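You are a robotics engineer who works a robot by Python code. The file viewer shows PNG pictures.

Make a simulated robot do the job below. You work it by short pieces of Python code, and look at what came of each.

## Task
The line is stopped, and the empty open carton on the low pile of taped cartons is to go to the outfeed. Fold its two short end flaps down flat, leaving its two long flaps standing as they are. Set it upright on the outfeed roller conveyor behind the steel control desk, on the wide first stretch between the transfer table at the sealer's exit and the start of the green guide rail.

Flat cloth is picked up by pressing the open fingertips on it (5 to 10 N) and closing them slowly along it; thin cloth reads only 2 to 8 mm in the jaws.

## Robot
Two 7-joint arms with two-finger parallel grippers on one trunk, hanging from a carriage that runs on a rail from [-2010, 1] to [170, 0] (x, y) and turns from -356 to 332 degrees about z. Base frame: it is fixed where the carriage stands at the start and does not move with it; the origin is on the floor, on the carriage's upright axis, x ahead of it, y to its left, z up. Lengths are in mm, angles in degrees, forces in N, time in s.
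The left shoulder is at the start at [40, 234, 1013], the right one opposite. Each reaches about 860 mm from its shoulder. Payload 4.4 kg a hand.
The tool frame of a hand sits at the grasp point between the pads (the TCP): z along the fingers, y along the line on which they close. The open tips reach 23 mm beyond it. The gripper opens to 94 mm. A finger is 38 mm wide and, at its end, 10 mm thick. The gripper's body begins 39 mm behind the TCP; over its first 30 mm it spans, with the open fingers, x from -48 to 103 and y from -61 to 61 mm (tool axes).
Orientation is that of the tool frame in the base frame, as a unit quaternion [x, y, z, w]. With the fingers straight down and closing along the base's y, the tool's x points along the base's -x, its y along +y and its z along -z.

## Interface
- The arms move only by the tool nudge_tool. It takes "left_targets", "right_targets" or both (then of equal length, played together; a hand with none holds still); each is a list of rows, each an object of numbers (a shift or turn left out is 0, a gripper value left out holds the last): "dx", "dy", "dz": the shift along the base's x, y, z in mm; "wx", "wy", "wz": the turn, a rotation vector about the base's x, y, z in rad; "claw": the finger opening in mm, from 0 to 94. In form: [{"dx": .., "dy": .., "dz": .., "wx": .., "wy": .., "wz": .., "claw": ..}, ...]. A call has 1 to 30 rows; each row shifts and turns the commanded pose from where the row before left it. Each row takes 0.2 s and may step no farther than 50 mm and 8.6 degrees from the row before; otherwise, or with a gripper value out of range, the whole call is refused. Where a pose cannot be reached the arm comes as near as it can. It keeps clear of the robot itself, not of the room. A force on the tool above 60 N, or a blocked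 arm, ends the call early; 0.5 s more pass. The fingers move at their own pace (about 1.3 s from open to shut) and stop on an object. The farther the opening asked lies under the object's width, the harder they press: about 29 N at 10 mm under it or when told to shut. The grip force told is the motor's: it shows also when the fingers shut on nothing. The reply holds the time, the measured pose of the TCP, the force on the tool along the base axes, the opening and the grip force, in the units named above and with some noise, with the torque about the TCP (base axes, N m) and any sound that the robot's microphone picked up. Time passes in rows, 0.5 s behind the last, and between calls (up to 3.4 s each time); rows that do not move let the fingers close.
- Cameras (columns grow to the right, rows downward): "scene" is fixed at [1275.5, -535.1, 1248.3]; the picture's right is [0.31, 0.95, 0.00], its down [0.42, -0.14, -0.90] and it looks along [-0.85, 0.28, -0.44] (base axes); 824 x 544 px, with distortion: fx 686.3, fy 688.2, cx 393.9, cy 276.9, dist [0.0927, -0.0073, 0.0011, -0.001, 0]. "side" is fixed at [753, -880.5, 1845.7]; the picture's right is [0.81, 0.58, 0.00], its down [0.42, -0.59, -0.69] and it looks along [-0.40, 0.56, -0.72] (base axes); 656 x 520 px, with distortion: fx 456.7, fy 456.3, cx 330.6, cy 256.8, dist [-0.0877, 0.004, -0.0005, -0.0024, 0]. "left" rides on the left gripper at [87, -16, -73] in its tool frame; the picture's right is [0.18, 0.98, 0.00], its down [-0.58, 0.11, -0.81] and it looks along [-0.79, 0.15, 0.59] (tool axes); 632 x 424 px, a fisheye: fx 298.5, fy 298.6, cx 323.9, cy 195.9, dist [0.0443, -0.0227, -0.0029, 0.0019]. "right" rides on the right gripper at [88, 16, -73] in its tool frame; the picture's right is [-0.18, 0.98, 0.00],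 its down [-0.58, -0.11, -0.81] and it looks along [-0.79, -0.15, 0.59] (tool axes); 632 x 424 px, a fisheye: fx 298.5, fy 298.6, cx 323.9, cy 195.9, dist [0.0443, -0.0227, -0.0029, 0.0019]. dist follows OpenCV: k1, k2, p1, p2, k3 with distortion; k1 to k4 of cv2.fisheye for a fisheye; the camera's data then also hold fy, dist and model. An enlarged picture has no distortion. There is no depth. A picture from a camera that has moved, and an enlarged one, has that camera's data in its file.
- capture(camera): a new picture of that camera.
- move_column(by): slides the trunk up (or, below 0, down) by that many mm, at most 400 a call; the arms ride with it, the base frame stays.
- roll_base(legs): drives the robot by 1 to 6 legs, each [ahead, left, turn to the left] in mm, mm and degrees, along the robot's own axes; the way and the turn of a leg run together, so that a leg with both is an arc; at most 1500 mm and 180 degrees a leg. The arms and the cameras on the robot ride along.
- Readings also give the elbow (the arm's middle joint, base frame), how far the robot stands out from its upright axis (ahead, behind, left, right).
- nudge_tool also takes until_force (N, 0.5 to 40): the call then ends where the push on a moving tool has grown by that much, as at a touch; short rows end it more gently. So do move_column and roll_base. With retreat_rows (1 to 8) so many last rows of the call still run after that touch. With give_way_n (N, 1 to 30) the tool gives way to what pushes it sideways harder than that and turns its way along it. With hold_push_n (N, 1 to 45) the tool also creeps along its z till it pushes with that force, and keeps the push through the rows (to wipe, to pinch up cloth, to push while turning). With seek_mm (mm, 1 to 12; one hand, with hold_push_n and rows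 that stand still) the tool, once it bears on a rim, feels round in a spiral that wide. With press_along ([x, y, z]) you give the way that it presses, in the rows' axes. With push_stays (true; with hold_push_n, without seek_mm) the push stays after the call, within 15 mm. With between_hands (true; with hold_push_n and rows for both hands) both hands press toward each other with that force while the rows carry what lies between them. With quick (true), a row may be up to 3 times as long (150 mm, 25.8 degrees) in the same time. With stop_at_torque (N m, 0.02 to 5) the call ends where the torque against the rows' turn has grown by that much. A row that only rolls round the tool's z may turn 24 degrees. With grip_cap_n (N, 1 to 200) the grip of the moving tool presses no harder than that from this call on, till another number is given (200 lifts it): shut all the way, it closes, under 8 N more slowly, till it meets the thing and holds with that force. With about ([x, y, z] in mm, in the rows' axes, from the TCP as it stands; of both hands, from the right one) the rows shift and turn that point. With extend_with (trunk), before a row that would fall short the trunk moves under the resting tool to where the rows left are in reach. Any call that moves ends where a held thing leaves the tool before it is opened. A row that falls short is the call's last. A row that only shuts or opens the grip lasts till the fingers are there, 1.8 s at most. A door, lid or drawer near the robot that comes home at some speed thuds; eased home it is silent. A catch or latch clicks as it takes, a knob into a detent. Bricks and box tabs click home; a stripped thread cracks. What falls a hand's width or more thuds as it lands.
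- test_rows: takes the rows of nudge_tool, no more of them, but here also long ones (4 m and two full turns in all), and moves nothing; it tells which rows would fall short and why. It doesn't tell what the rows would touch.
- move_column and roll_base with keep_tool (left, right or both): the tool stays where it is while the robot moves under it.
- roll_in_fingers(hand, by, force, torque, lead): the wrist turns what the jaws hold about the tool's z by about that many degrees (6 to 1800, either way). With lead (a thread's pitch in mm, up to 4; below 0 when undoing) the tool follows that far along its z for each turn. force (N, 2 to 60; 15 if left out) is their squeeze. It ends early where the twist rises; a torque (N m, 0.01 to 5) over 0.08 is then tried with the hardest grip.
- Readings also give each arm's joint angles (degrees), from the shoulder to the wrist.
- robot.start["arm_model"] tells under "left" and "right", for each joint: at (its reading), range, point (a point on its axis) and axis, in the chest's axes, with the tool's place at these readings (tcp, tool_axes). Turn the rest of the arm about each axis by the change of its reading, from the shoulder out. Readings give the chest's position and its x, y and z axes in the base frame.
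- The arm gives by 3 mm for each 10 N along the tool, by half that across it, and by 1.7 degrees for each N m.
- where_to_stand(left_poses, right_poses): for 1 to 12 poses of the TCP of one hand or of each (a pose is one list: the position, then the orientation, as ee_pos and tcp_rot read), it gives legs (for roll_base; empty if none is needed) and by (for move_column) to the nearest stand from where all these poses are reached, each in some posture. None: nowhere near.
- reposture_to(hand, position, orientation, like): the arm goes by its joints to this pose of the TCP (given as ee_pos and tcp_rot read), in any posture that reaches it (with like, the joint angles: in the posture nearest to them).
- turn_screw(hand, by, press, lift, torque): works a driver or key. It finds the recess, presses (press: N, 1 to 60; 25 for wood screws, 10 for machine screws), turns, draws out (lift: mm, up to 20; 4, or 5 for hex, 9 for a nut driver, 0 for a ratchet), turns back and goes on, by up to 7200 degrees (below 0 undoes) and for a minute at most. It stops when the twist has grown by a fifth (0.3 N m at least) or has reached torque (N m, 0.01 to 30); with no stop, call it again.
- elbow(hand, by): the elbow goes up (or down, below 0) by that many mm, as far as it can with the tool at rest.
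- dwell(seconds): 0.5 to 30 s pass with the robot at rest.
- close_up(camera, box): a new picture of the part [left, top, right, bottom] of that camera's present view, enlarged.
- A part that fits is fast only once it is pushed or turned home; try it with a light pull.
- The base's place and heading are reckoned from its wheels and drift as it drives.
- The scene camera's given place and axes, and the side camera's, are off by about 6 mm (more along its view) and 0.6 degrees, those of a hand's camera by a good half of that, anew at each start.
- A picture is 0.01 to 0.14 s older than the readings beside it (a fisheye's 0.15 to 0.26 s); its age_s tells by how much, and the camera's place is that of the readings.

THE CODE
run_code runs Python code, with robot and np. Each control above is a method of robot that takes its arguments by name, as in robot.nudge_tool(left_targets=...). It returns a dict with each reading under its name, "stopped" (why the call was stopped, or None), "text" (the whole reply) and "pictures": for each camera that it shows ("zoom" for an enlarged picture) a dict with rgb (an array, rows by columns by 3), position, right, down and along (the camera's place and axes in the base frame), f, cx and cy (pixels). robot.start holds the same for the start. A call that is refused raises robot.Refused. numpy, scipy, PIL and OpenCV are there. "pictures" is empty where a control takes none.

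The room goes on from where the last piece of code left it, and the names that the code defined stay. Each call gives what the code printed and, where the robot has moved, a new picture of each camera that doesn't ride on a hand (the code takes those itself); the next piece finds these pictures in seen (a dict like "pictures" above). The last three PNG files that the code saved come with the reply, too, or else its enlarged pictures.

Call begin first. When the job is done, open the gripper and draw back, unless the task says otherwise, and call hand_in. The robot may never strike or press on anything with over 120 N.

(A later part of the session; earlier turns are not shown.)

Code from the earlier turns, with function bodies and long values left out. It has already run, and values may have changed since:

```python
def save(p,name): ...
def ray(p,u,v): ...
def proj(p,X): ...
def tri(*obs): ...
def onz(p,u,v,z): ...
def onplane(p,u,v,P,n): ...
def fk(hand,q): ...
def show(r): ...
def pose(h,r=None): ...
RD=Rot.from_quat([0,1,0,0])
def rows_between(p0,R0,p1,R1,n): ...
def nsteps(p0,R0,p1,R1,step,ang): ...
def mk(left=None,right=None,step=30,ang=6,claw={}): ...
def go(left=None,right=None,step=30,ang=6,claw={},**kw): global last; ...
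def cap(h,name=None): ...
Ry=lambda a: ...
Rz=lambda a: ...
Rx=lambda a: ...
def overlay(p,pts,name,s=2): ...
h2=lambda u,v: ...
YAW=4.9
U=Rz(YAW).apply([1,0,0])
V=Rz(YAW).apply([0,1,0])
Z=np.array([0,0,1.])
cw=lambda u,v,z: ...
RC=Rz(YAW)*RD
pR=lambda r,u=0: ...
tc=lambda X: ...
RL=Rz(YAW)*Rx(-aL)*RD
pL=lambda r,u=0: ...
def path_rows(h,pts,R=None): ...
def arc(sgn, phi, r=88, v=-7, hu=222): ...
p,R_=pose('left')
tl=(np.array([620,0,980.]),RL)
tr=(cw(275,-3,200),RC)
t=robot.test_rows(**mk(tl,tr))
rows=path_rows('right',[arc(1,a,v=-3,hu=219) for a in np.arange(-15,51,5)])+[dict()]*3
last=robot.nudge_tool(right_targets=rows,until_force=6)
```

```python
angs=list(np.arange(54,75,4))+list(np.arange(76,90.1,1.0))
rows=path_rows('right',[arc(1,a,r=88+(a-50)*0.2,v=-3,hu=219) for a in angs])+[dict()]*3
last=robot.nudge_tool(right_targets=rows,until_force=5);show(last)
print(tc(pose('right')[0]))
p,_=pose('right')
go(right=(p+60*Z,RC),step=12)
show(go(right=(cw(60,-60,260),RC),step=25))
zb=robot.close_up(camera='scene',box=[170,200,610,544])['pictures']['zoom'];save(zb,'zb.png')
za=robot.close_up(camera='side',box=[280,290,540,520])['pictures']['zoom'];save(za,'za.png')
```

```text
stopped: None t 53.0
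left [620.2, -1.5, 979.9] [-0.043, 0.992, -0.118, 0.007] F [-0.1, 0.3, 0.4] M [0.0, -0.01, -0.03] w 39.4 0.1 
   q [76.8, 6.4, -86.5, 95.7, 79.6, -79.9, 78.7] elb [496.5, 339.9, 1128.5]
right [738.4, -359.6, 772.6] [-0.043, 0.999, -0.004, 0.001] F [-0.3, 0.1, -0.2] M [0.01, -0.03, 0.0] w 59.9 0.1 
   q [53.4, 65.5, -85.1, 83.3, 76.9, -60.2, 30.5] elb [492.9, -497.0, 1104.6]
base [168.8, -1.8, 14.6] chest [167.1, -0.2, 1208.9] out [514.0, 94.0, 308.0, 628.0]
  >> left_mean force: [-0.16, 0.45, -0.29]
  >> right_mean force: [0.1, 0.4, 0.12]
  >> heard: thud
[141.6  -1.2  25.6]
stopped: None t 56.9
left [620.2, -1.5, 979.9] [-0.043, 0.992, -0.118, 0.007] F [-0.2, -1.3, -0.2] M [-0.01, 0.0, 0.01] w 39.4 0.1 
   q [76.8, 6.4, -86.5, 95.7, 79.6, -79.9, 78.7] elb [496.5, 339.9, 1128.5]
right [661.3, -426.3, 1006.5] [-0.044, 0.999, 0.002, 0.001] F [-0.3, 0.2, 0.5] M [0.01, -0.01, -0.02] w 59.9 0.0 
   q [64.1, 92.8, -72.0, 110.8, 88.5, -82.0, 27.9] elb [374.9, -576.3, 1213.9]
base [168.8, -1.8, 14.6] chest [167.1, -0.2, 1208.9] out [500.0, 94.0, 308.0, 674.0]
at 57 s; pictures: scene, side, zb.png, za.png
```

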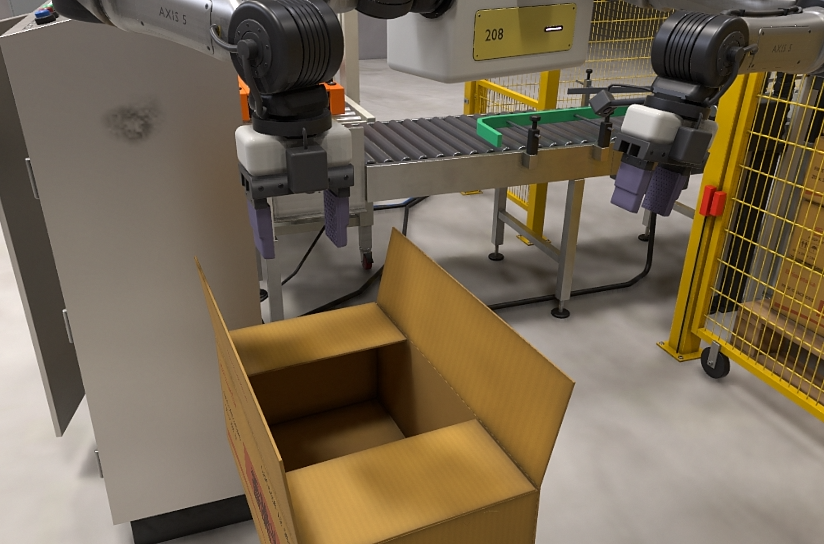

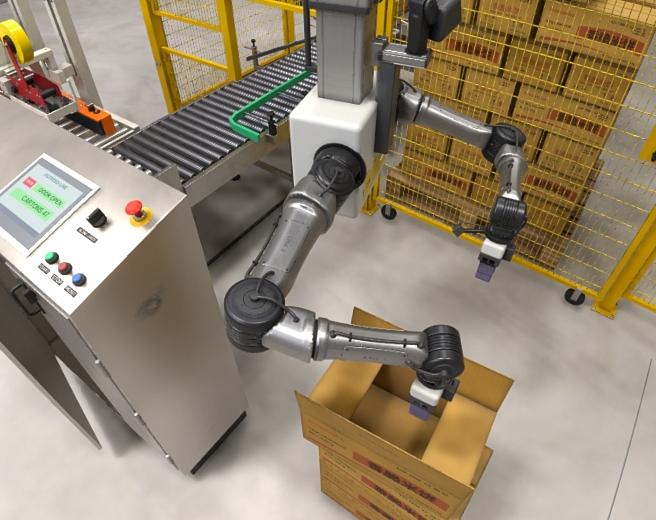

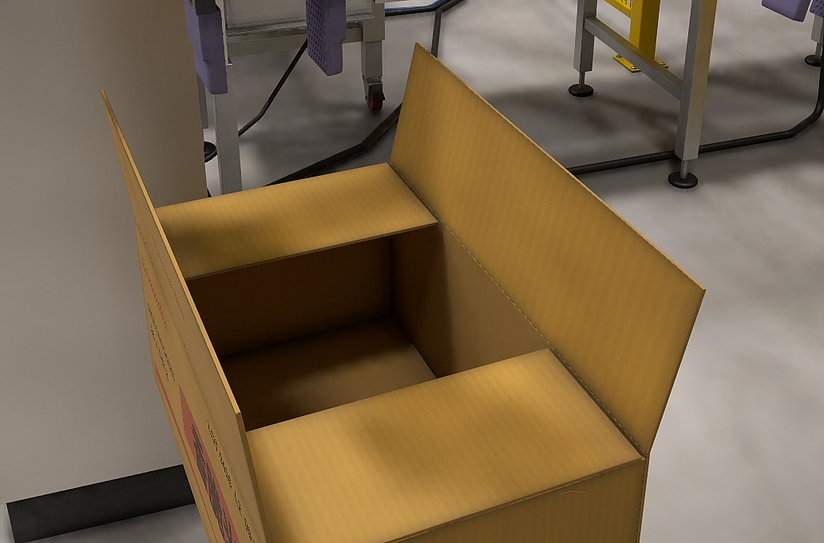

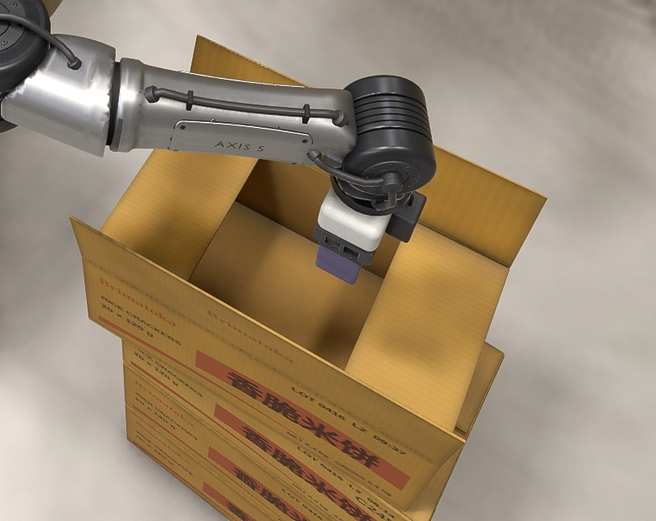

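```python
last=robot.roll_base(legs=[[0,0,-14.6]])
aL=14.0;aR=7.3
RL=Rz(YAW)*Rx(-aL)*RD; RR=Rz(YAW)*Rx(aR)*RD
hvL=124;hvR=-121
pL=lambda r,u=0:cw(u,hvL+r*np.sin(np.radians(aL)),r*np.cos(np.radians(aL)))
pR=lambda r,u=0:cw(u,hvR-r*np.sin(np.radians(aR)),r*np.cos(np.radians(aR)))
tl=(pL(180),RL);tr=(pR(180),RR)
t=robot.test_rows(**mk(tl,tr));print(t['text'])
if 'every row' in t['text']:
    show(go(tl,tr,step=20,claw={'left':50,'right':50}))
    L6=cap('left');R6=cap('right')
    overlay(L6,[pL(124,u) for u in range(-220,221,40)]+[pL(0,u) for u in range(-220,221,40)],'left.png')
    overlay(R6,[pR(124,u) for u in range(-220,221,40)]+[pR(0,u) for u in range(-220,221,40)],'right.png')
```

```text
every row is in reach
stopped: None t 59.9
left [582.7, -204.3, 920.2] [-0.041, 0.992, -0.122, 0.003] F [0.0, -0.3, -0.8] M [-0.06, -0.02, 0.0] w 49.8 0.0 
   q [70.6, -6.3, -90.0, 84.5, 69.3, -76.2, 95.9] elb [554.2, 159.9, 1086.3]
right [610.4, -514.4, 924.1] [-0.043, 0.997, 0.064, -0.003] F [0.6, 0.3, -0.3] M [0.01, 0.03, -0.01] w 50.2 0.0 
   q [59.6, 78.2, -74.0, 95.2, 90.1, -75.4, 10.1] elb [300.6, -594.7, 1164.9]
base [166.2, -2.1, -0.3] chest [167.1, -0.1, 1209.0] out [495.0, 94.0, 298.0, 659.0]
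at 60 s; pictures: scene, side, left.png, right.png
```

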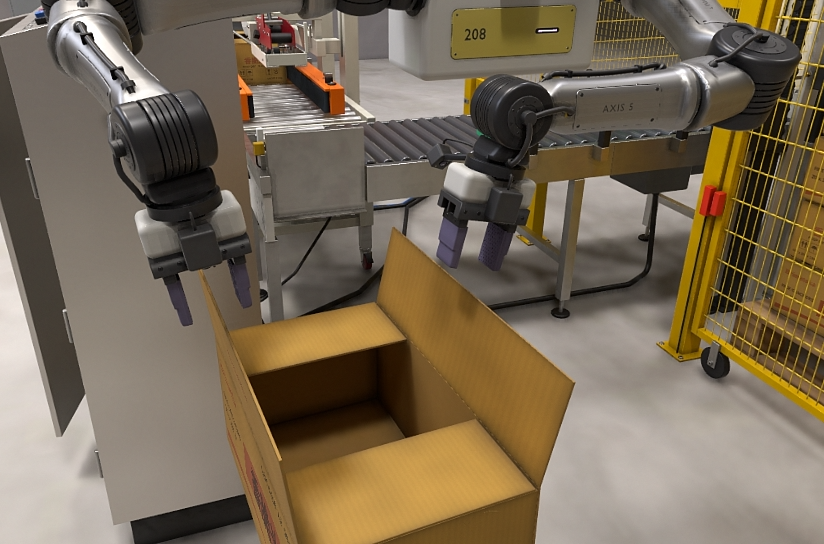

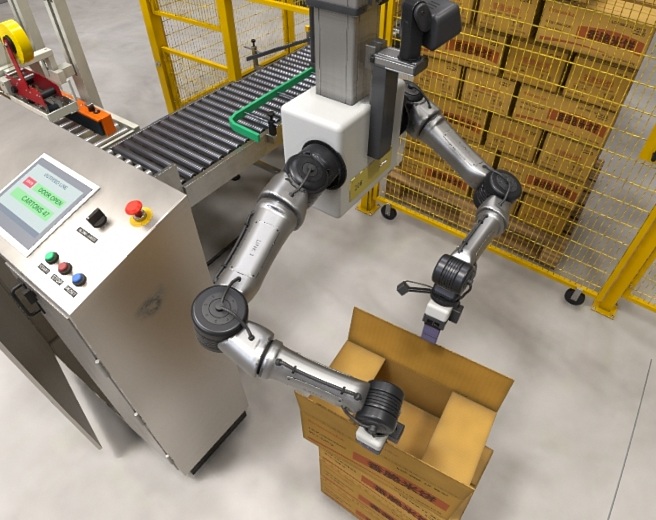

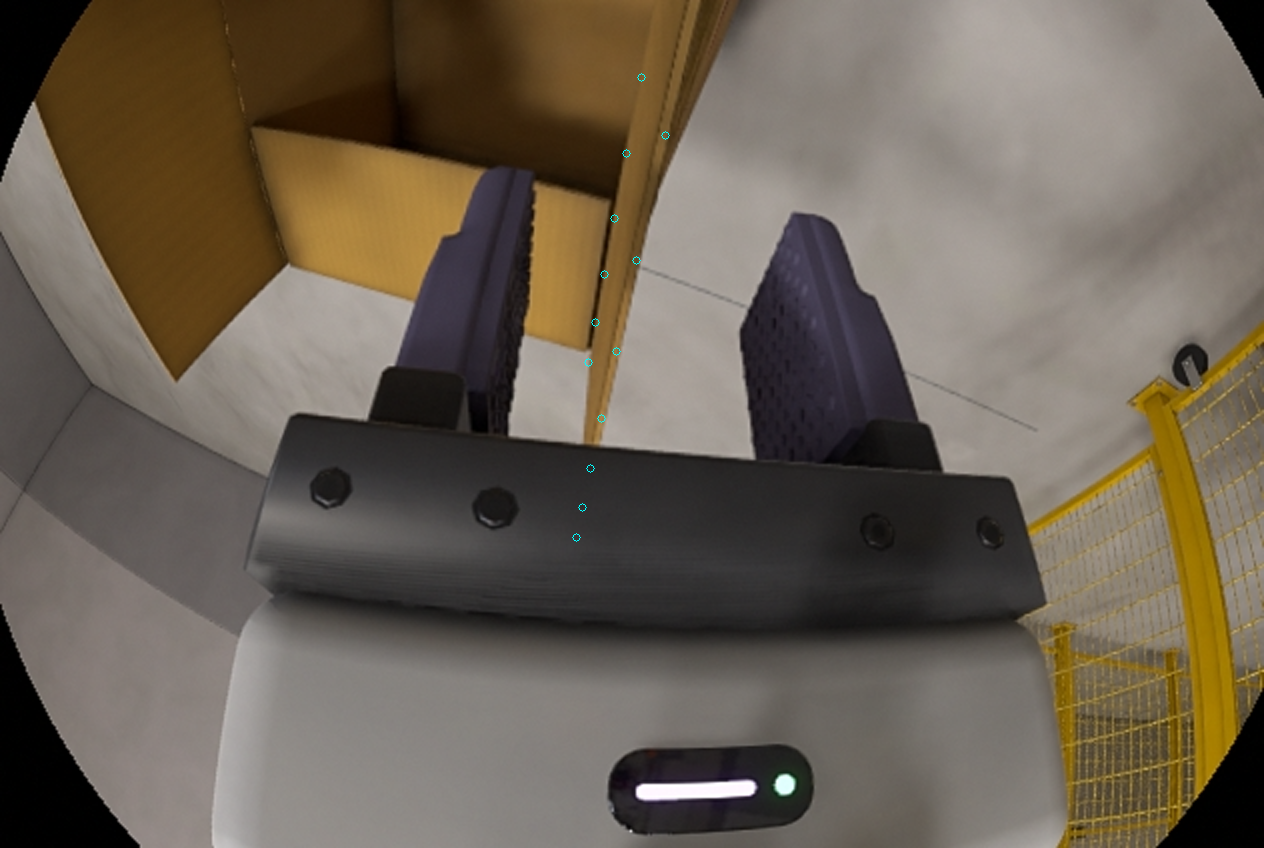

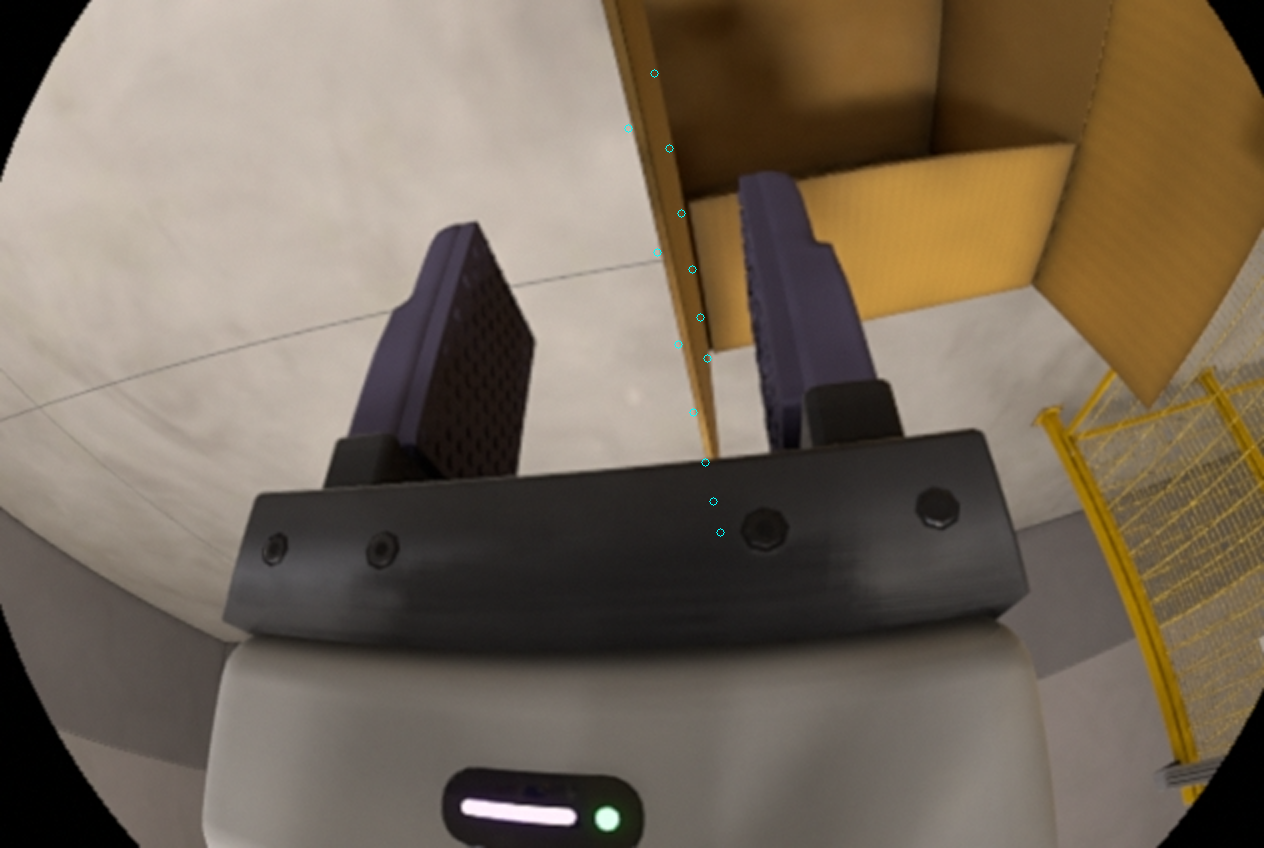

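```python
print('L',[tc(onz(L6,*h2(*q),869)) for q in ((697,5),(664,135),(635,260),(597,440))])
print('R',[tc(onz(R6,*h2(*q),869)) for q in ((608,5),(637,128),(665,253),(710,455))])
print('far corners',tc(tri((L6,*h2(289,263)),(R6,*h2(711,352)))[0]),tc(tri((L6,*h2(590,350)),(R6,*h2(1033,285)))[0]))
print('far flap tips',tc(tri((L6,*h2(252,125)),(R6,*h2(690,201)))[0]),tc(tri((L6,*h2(611,201)),(R6,*h2(1073,144)))[0]))
aL=13.7;aR=7.0;hvL=124;hvR=-120
RL=Rz(YAW)*Rx(-aL)*RD; RR=Rz(YAW)*Rx(aR)*RD
go((pL(160,-2),RL),(pR(160,-2),RR),claw={'left':36,'right':36})
show(go((pL(103,-2),RL),(pR(103,-2),RR),step=10,until_force=4))
L7=cap('left');R7=cap('right')
def toolline(h,z=-20): 
    p,R_=pose(h);return [p+R_.apply([x,0,z]) for x in range(-60,81,20)]
overlay(L7,toolline('left'),'left.png');overlay(R7,toolline('right'),'right.png')
```

```text
L [array([-53.2, 154.3, 122. ]), array([-20.9, 154. , 122. ]), array([ 18.8, 153.9, 122. ]), array([113.5, 154.4, 122. ])]
R [array([ -50.4, -134.5,  122. ]), array([ -18.9, -134.6,  122. ]), array([  21.6, -134.6,  122. ]), array([ 136.5, -133.8,  122. ])]
far corners [ 214.  -117.8   -0.2] [210.  123.5   1.1]
far flap tips [  92.9 -115.5    0.8] [ 92.1 120.8  -0.3]
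stopped: None t 63.7
left [582.2, -221.8, 847.6] [-0.041, 0.992, -0.12, 0.006] F [0.8, -0.4, 0.7] M [-0.01, -0.02, -0.02] w 35.9 0.1 
   q [64.8, -10.1, -94.8, 74.8, 65.1, -70.0, 92.7] elb [532.5, 134.9, 1054.2]
right [607.5, -504.0, 848.8] [-0.041, 0.997, 0.06, -0.002] F [0.8, 0.0, 0.6] M [0.0, 0.02, 0.01] w 35.9 0.1 
   q [52.9, 74.2, -76.5, 91.4, 86.5, -66.6, 10.3] elb [313.7, -587.3, 1138.0]
base [166.1, -2.1, -0.3] chest [167.2, -0.2, 1209.2] out [492.0, 94.0, 301.0, 652.0]
at 64 s; pictures: scene, side, left.png, right.png
```

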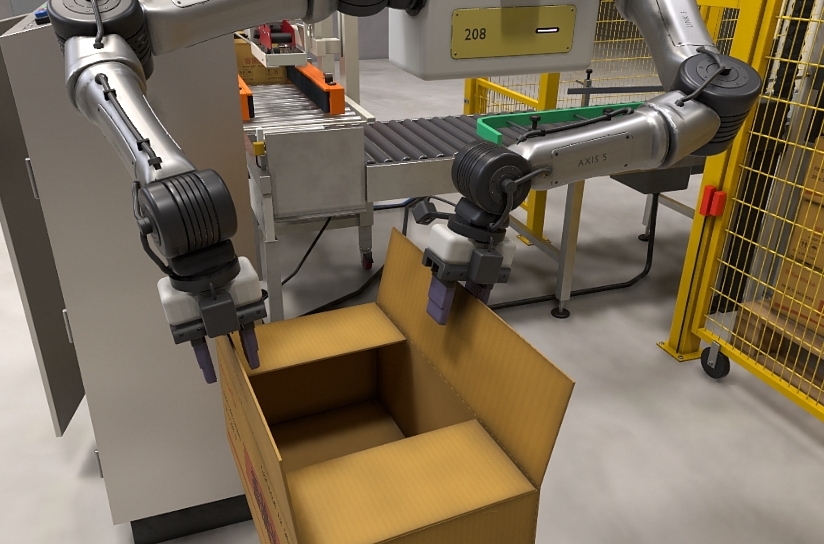

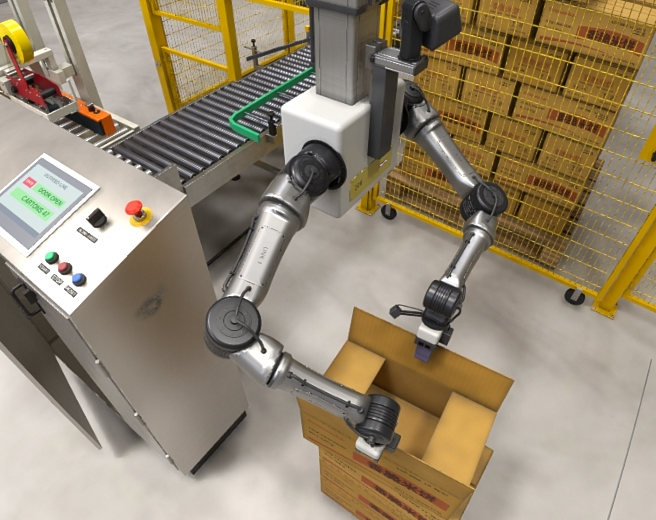

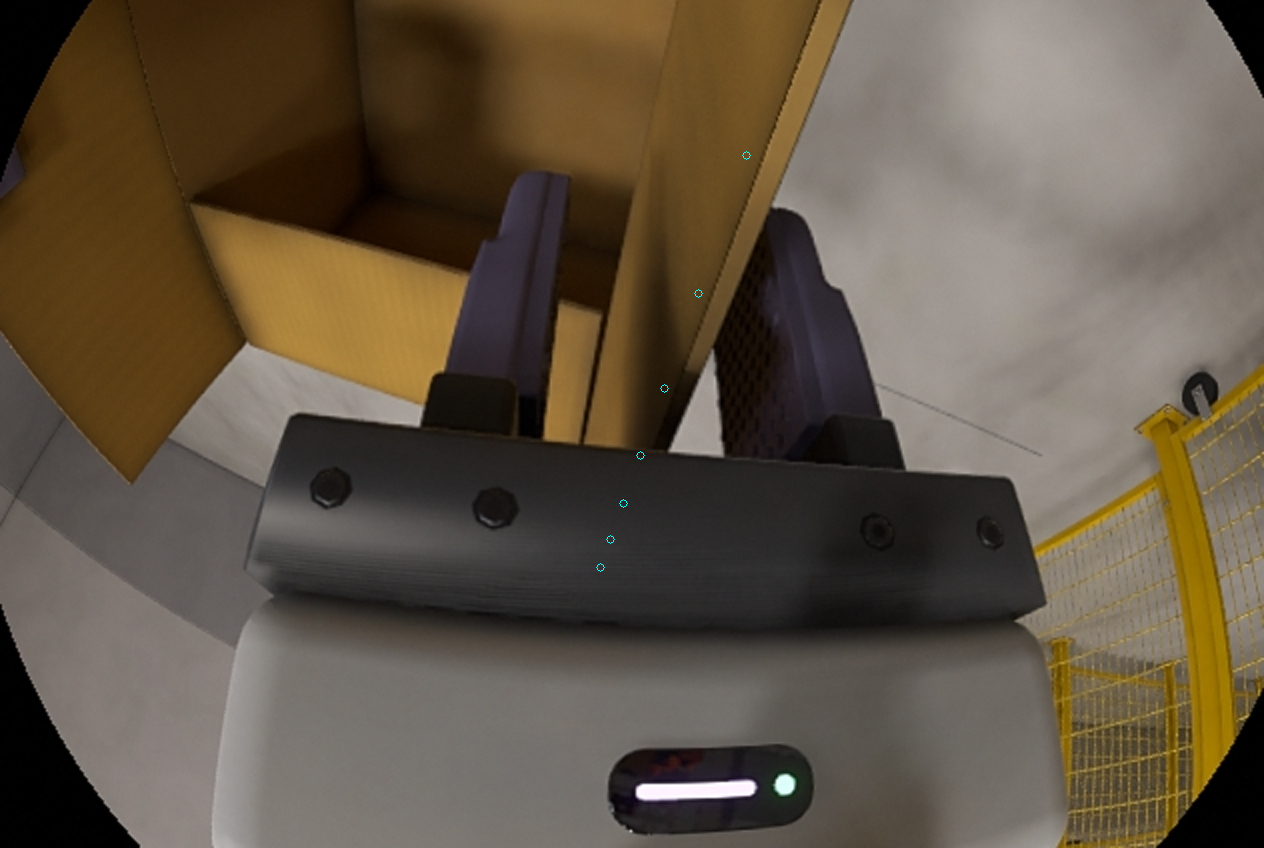

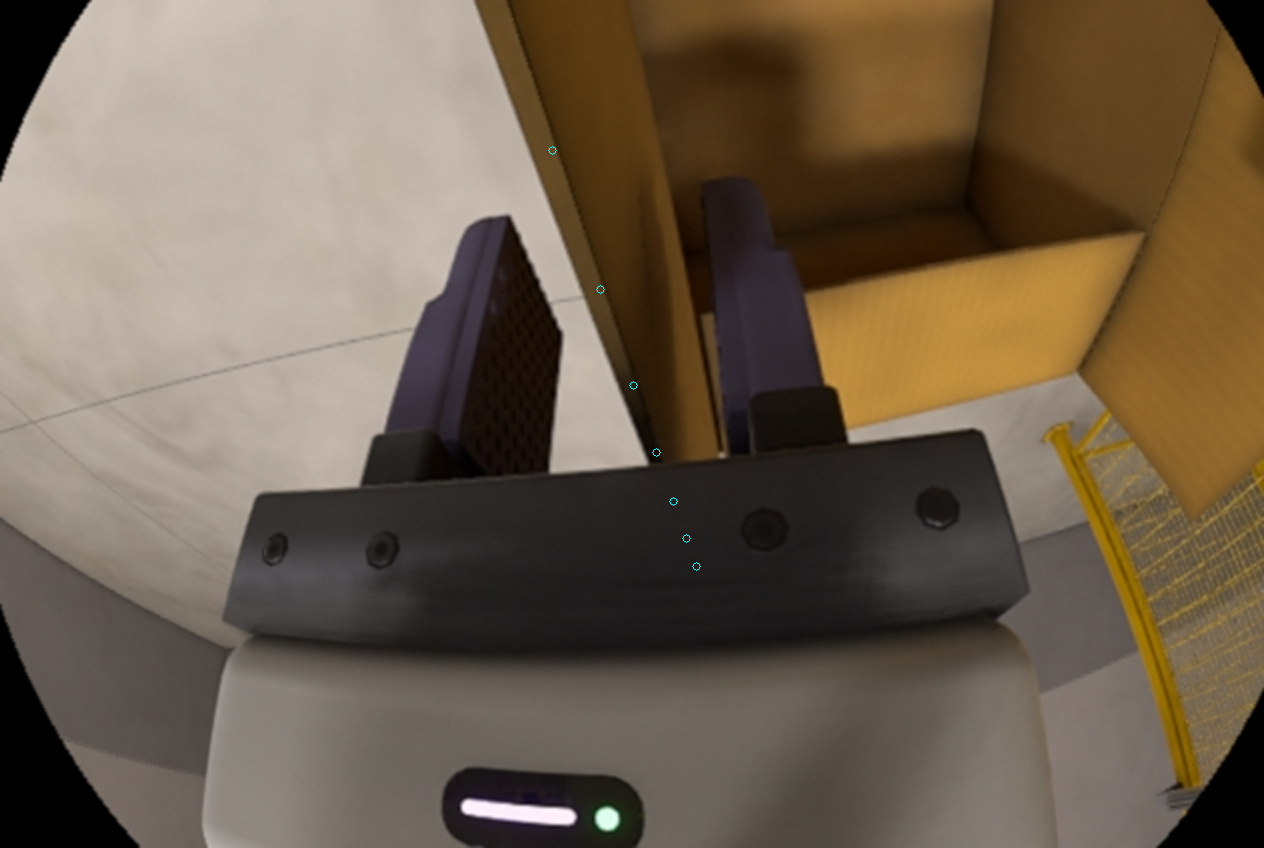

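```python
def row(d,**k): return dict(dx=float(d[0]),dy=float(d[1]),dz=float(d[2]),**k)
last=robot.nudge_tool(left_targets=[row(3.2*V-3*U,claw=14)]+[dict()]*3,right_targets=[row(-0.3*V-3*U,claw=14)]+[dict()]*3)
last=robot.nudge_tool(left_targets=[dict(claw=0)]+[dict()]*4,right_targets=[dict(claw=0)]+[dict()]*4,grip_cap_n=30);show(last)
G={h:pose(h) for h in ('left','right')}
last=robot.move_column(by=30)
last=robot.dwell(seconds=1.5);show(last)
zb=robot.close_up(camera='scene',box=[170,200,610,544])['pictures']['zoom'];save(zb,'zb.png')
za=robot.close_up(camera='side',box=[280,290,540,520])['pictures']['zoom'];save(za,'za.png')
```

```text
stopped: None t 66.5
left [577.5, -219.1, 846.9] [-0.041, 0.992, -0.122, 0.007] F [2.0, -2.1, 1.0] M [-0.19, 0.44, -0.09] w 2.6 29.0 
   q [64.6, -9.5, -94.8, 76.0, 64.8, -69.9, 93.1] elb [534.5, 139.2, 1050.4]
right [603.3, -504.0, 849.1] [-0.041, 0.997, 0.066, -0.002] F [-1.0, 3.4, 1.0] M [0.36, -0.18, -0.07] w 2.7 28.9 
   q [52.6, 74.7, -76.4, 92.0, 87.2, -66.2, 10.2] elb [312.1, -589.5, 1135.1]
base [166.2, -2.1, -0.3] chest [167.1, -0.1, 1209.2] out [489.0, 94.0, 300.0, 653.0]
  >> left_mean force: [0.26, -1.43, 0.09]
  >> right_mean force: [-0.73, 2.11, 0.91]
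stopped: None t 69.0
left [577.4, -219.8, 876.9] [-0.04, 0.992, -0.123, 0.006] F [0.2, -2.4, -1.9] M [-0.24, 0.08, 0.09] w 2.6 28.9 
   q [65.3, -9.5, -95.3, 76.2, 65.5, -69.4, 93.4] elb [537.4, 138.9, 1087.3]
right [602.6, -503.7, 878.1] [-0.041, 0.997, 0.066, -0.002] F [-0.9, 3.4, -1.8] M [0.33, -0.04, -0.04] w 2.7 29.4 
   q [54.7, 74.9, -78.9, 92.0, 87.7, -65.7, 10.2] elb [312.4, -586.0, 1171.6]
base [166.2, -2.1, -0.3] chest [166.4, 0.8, 1237.5] out [489.0, 94.0, 300.0, 652.0]
  >> left_mean force: [0.44, -3.25, -1.72]
  >> right_mean force: [-0.31, 3.23, -1.26]
at 69 s; pictures: scene, side, zb.png, za.png
```

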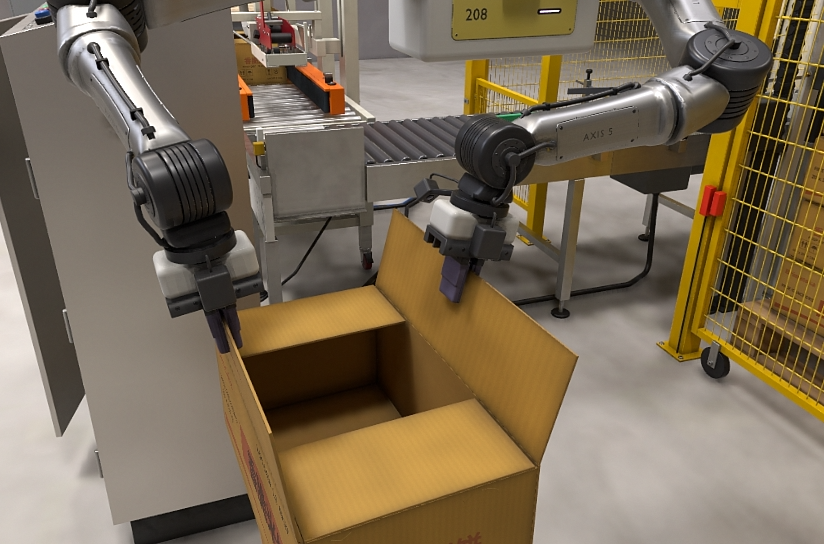

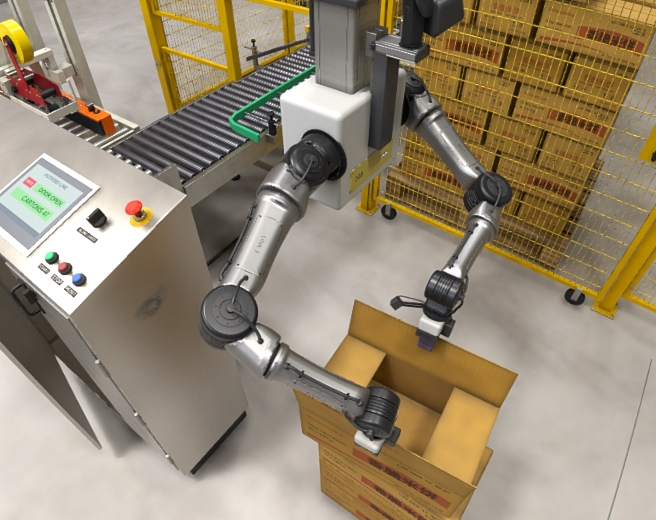

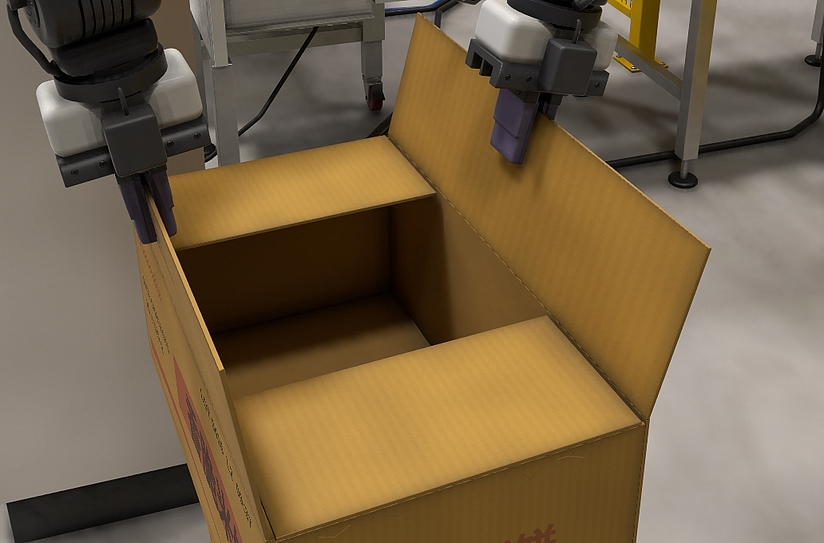

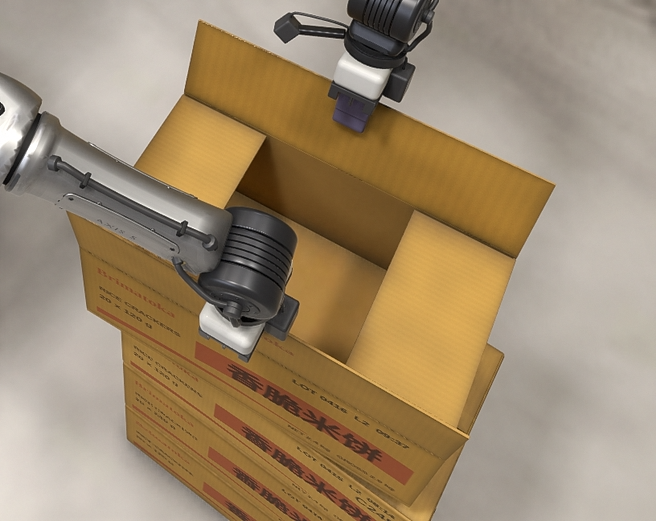

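```python
last=robot.nudge_tool(left_targets=[row(-1.0*V)]+[dict()]*4,right_targets=[row(1.0*V)]+[dict()]*4);show(last)
last=robot.move_column(by=270);show(last)
def both(d,n,wz=0,**kw):
    global last
    # rigid motion of the carton about the middle between the hands
    pl,_=pose('left');pr,_=pose('right');m=(pl+pr)/2
    L=[];R=[];d=np.array(d,float)
    s=lambda t:(1-np.cos(np.pi*t))/2
    for i in range(n):
        a,b=s(i/n),s((i+1)/n)
        for P_,out in ((pl,L),(pr,R)):
            q0=m+d*a+Rz(wz*a).apply(P_-m);q1=m+d*b+Rz(wz*b).apply(P_-m)
            out.append(row(q1-q0,wz=float(np.radians(wz*(b-a)))))
    if kw.pop('test',False): return robot.test_rows(left_targets=L,right_targets=R)['text']
    last=robot.nudge_tool(left_targets=L+[dict()]*3,right_targets=R+[dict()]*3,**kw);return last
t=both([25,170,0],20,test=True);print(t)
if 'every row' in t: show(both([25,170,0],20))
```

```text
stopped: None t 70.1
left [577.9, -220.1, 876.2] [-0.041, 0.992, -0.121, 0.007] F [0.7, -1.0, -1.4] M [-0.15, 0.02, 0.1] w 2.6 29.4 
   q [65.3, -9.7, -95.4, 76.0, 65.5, -69.6, 93.4] elb [537.2, 140.5, 1084.2]
right [603.3, -503.6, 877.9] [-0.042, 0.997, 0.063, -0.002] F [-0.3, 1.6, -1.7] M [0.12, 0.01, -0.08] w 2.7 29.3 
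   q [54.7, 74.9, -78.9, 92.3, 87.2, -65.8, 10.7] elb [311.8, -589.1, 1166.2]
base [166.2, -2.1, -0.3] chest [166.4, 0.8, 1237.5] out [489.0, 94.0, 301.0, 653.0]
  >> left_mean force: [-0.08, -1.66, -1.69]
  >> right_mean force: [0.0, 1.71, -1.49]
stopped: None t 74.0
left [577.1, -221.4, 1146.7] [-0.041, 0.992, -0.121, 0.007] F [0.0, -2.5, -0.6] M [-0.1, 0.01, 0.06] w 2.6 29.2 
   q [65.3, -9.7, -95.2, 75.9, 65.5, -69.7, 93.2] elb [533.8, 138.9, 1351.8]
right [603.3, -503.4, 1146.6] [-0.04, 0.997, 0.061, -0.002] F [0.0, 2.0, -0.9] M [0.12, 0.0, -0.14] w 2.7 28.8 
   q [54.2, 74.9, -78.3, 92.3, 87.1, -65.9, 10.7] elb [311.1, -590.2, 1439.6]
base [166.2, -2.1, -0.3] chest [167.2, -0.1, 1507.6] out [489.0, 94.0, 301.0, 653.0]
every row is in reach
stopped: None t 78.7
left [604.6, -50.3, 1147.7] [-0.041, 0.992, -0.12, 0.007] F [-0.6, -1.5, -1.9] M [-0.07, 0.03, 0.07] w 2.6 28.7 
   q [66.4, 15.9, -95.0, 98.1, 65.5, -68.5, 89.9] elb [545.7, 303.7, 1360.0]
right [629.1, -332.5, 1147.9] [-0.041, 0.997, 0.062, -0.001] F [-0.4, 0.1, -1.0] M [0.09, 0.0, -0.08] w 2.7 28.3 
   q [56.2, 60.7, -78.8, 103.4, 75.4, -71.5, 37.1] elb [379.5, -544.9, 1398.1]
base [166.2, -2.1, -0.3] chest [166.2, -0.2, 1510.5] out [520.0, 94.0, 367.0, 621.0]
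  >> left_mean force: [-0.11, -1.36, -1.48]
  >> right_mean force: [-0.17, 1.6, -1.68]
at 79 s; pictures: scene, side
```

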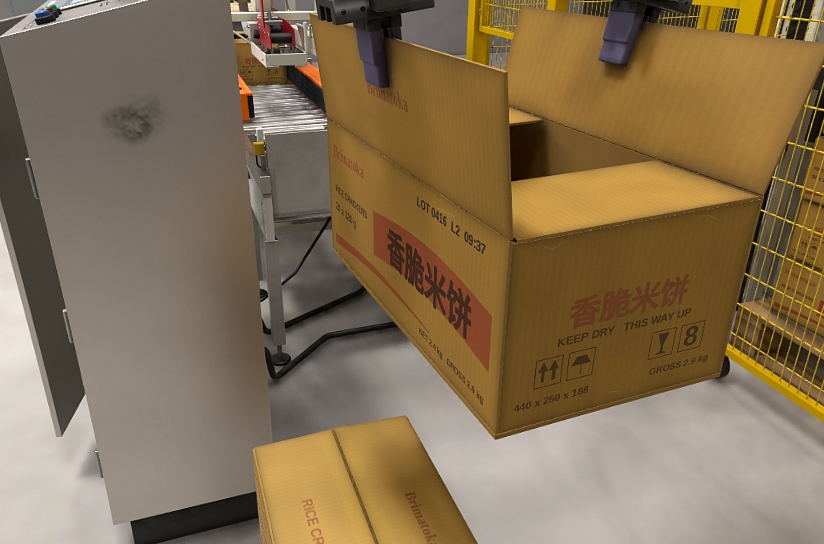

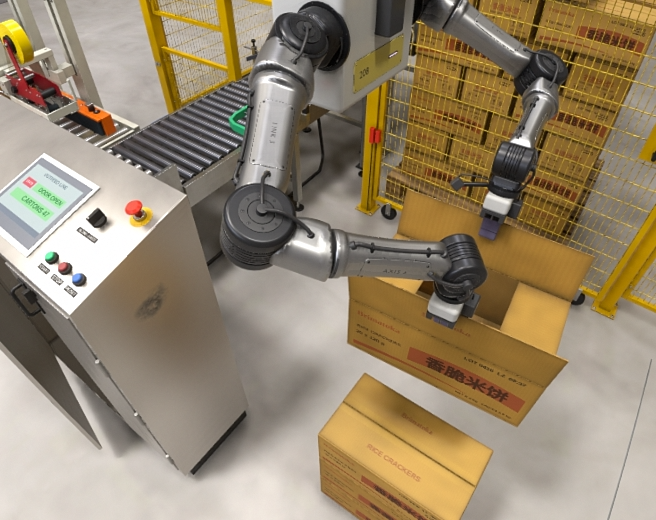

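```python
last=robot.roll_base(legs=[[0,0,90]]);show(last)
```

```text
stopped: None t 82.7
left [226.4, 435.3, 1147.4] [0.721, -0.682, 0.082, -0.09] F [1.2, -0.5, -1.9] M [-0.03, -0.14, 0.01] w 2.6 28.7 
   q [66.4, 15.9, -95.0, 98.1, 65.5, -68.5, 89.8] elb [-130.9, 386.9, 1361.5]
right [508.7, 453.6, 1147.8] [0.725, -0.686, -0.042, 0.044] F [-1.8, 0.8, -2.7] M [-0.02, 0.09, -0.13] w 2.7 28.7 
   q [56.2, 60.7, -78.9, 103.4, 75.3, -71.5, 37.2] elb [717.4, 201.6, 1397.1]
base [164.3, -0.3, 88.5] chest [166.1, -0.2, 1510.5] out [519.0, 94.0, 368.0, 620.0]
at 83 s; pictures: scene, side
```

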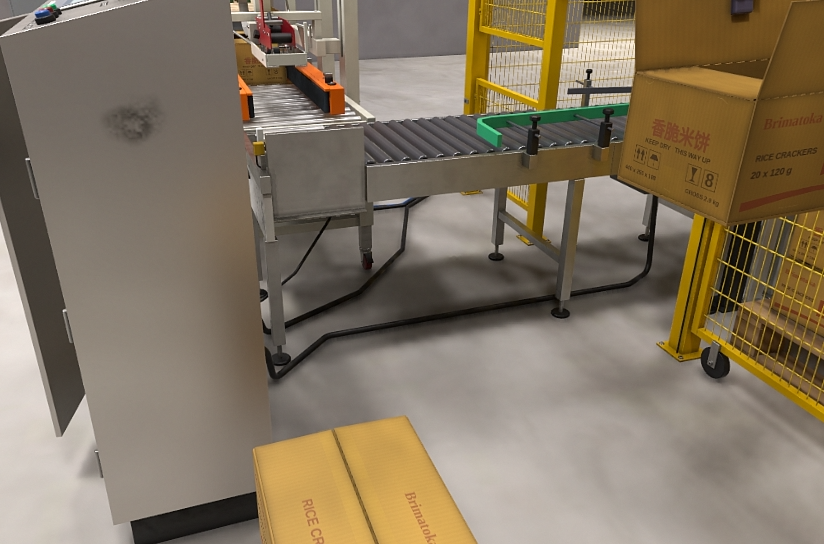

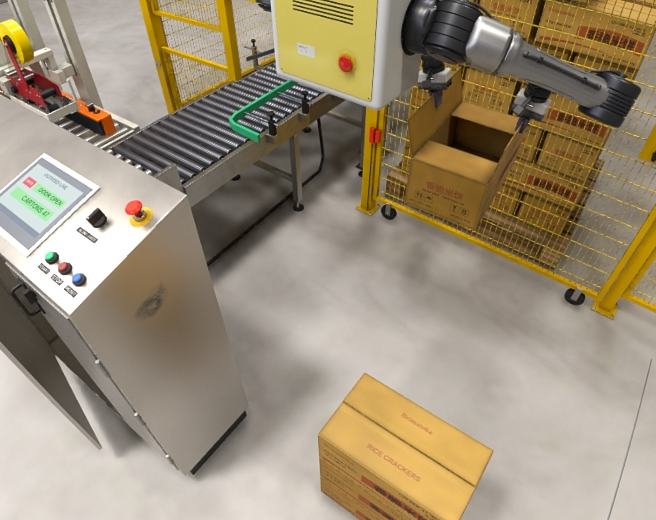

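```python
last=robot.roll_base(legs=[[0,0,87.5]]);show(last)
L8=cap('left');R8=cap('right')
cv_pts=[[x,y,640] for x in (-700,-1190) for y in (30,235,440)]+[[-660,470,690],[-880,500,690]]
overlay(L8,cv_pts,'left.png');overlay(R8,cv_pts,'right.png')
```

```text
stopped: None t 86.8
left [-263.1, 92.1, 1146.8] [0.993, -0.008, -0.001, -0.12] F [0.5, 0.1, -1.5] M [0.07, -0.01, 0.01] w 2.6 29.5 
   q [66.4, 15.9, -95.0, 98.1, 65.5, -68.5, 89.8] elb [-239.2, -266.1, 1362.2]
right [-259.8, 375.6, 1147.4] [0.998, -0.008, -0.002, 0.062] F [0.4, -0.9, -2.0] M [0.0, 0.0, -0.01] w 2.7 29.0 
   q [56.1, 60.7, -78.8, 103.4, 75.3, -71.5, 37.3] elb [6.9, 565.5, 1400.9]
base [167.6, 2.9, 174.3] chest [166.5, -0.1, 1510.5] out [519.0, 94.0, 367.0, 621.0]
at 87 s; pictures: scene, side, left.png, right.png
```

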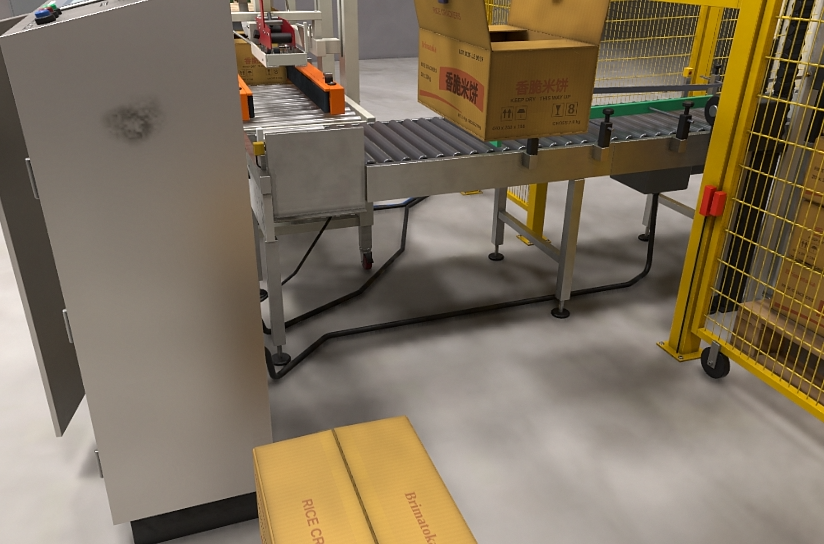

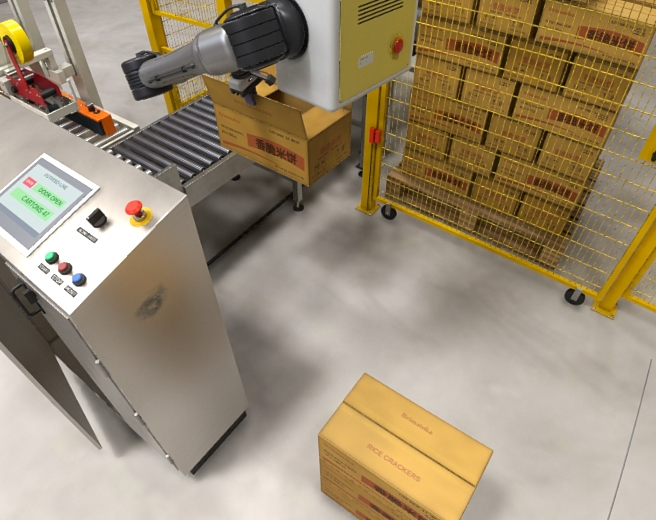

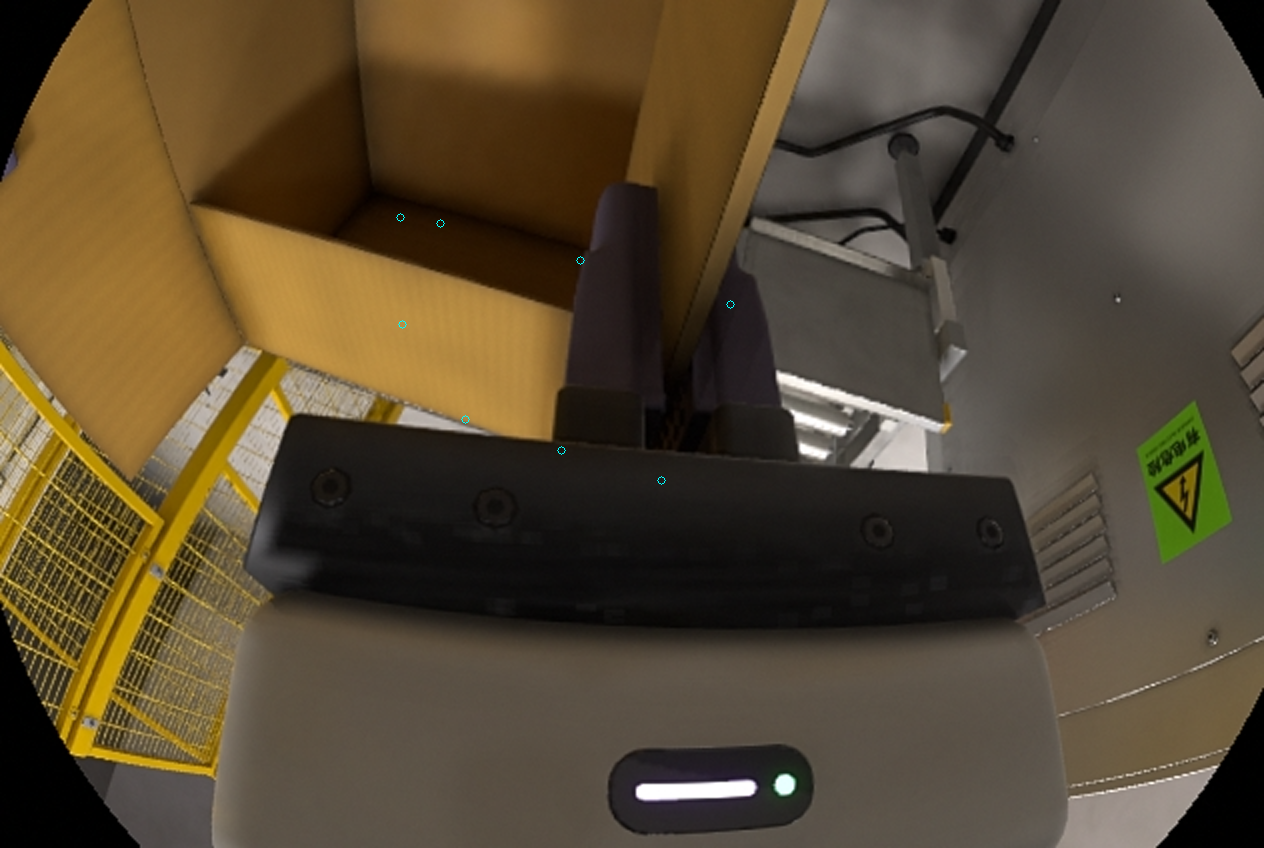

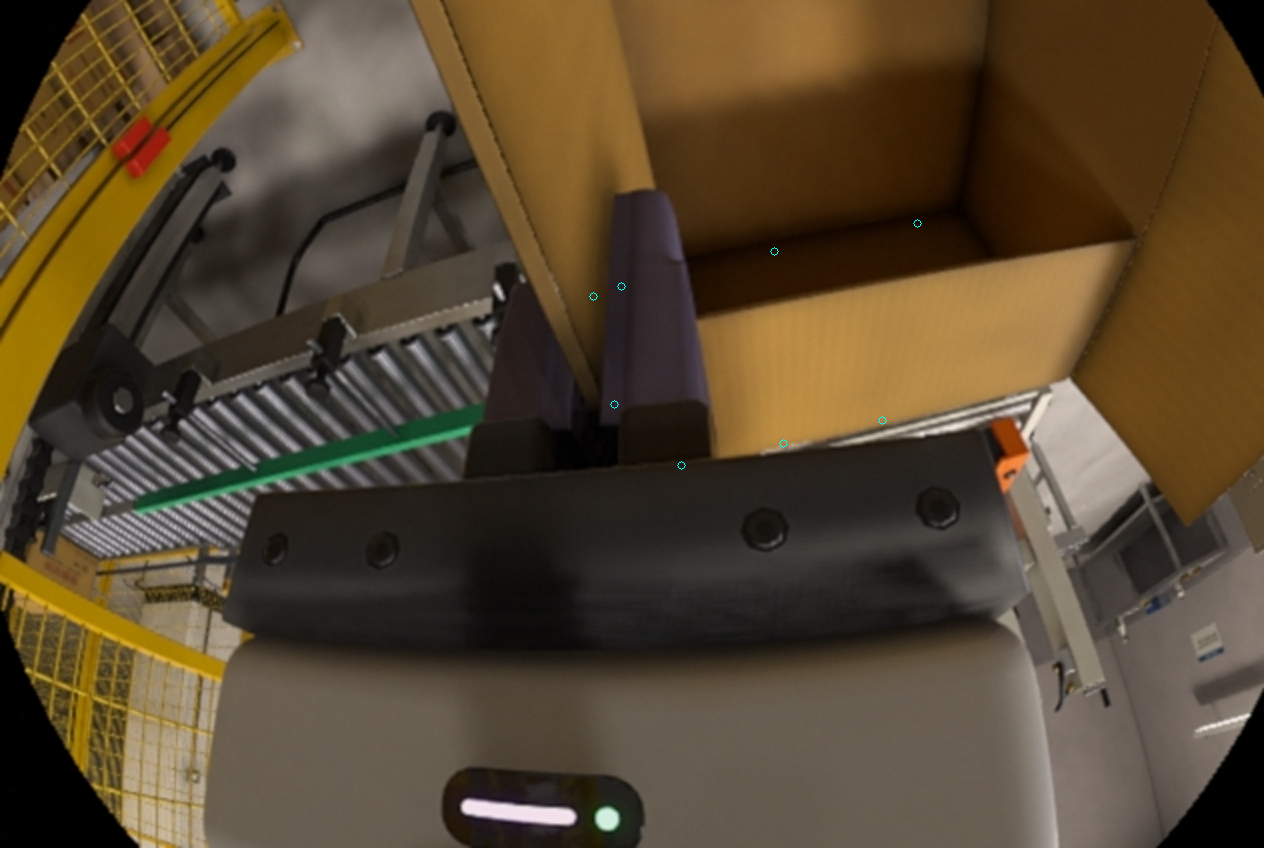

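```python
def rail(dx,**kw):
    global last
    h=np.radians(last['robot x, y, heading'][2])
    last=robot.roll_base(legs=[[float(dx*np.cos(h)),float(-dx*np.sin(h)),0]],**kw);return last
show(rail(-430))
L9=cap('left','left.png');R9=cap('right','right.png')
```

```text
stopped: None t 89.3
left [-690.4, 94.5, 1149.0] [0.993, -0.008, -0.002, -0.12] F [-0.5, 1.0, -0.9] M [0.04, -0.02, 0.01] w 2.6 28.6 
   q [66.4, 15.9, -95.1, 98.1, 65.6, -68.5, 89.7] elb [-666.4, -270.3, 1361.7]
right [-688.0, 376.9, 1149.7] [0.998, -0.008, -0.002, 0.062] F [-0.4, -0.1, -1.6] M [-0.08, -0.03, -0.02] w 2.7 29.2 
   q [56.1, 60.7, -78.8, 103.4, 75.4, -71.5, 37.3] elb [-419.9, 566.8, 1397.9]
base [-262.1, 1.4, 174.2] chest [-260.5, 1.0, 1510.9] out [521.0, 94.0, 367.0, 621.0]
at 89 s; pictures: scene, side, left.png, right.png
```

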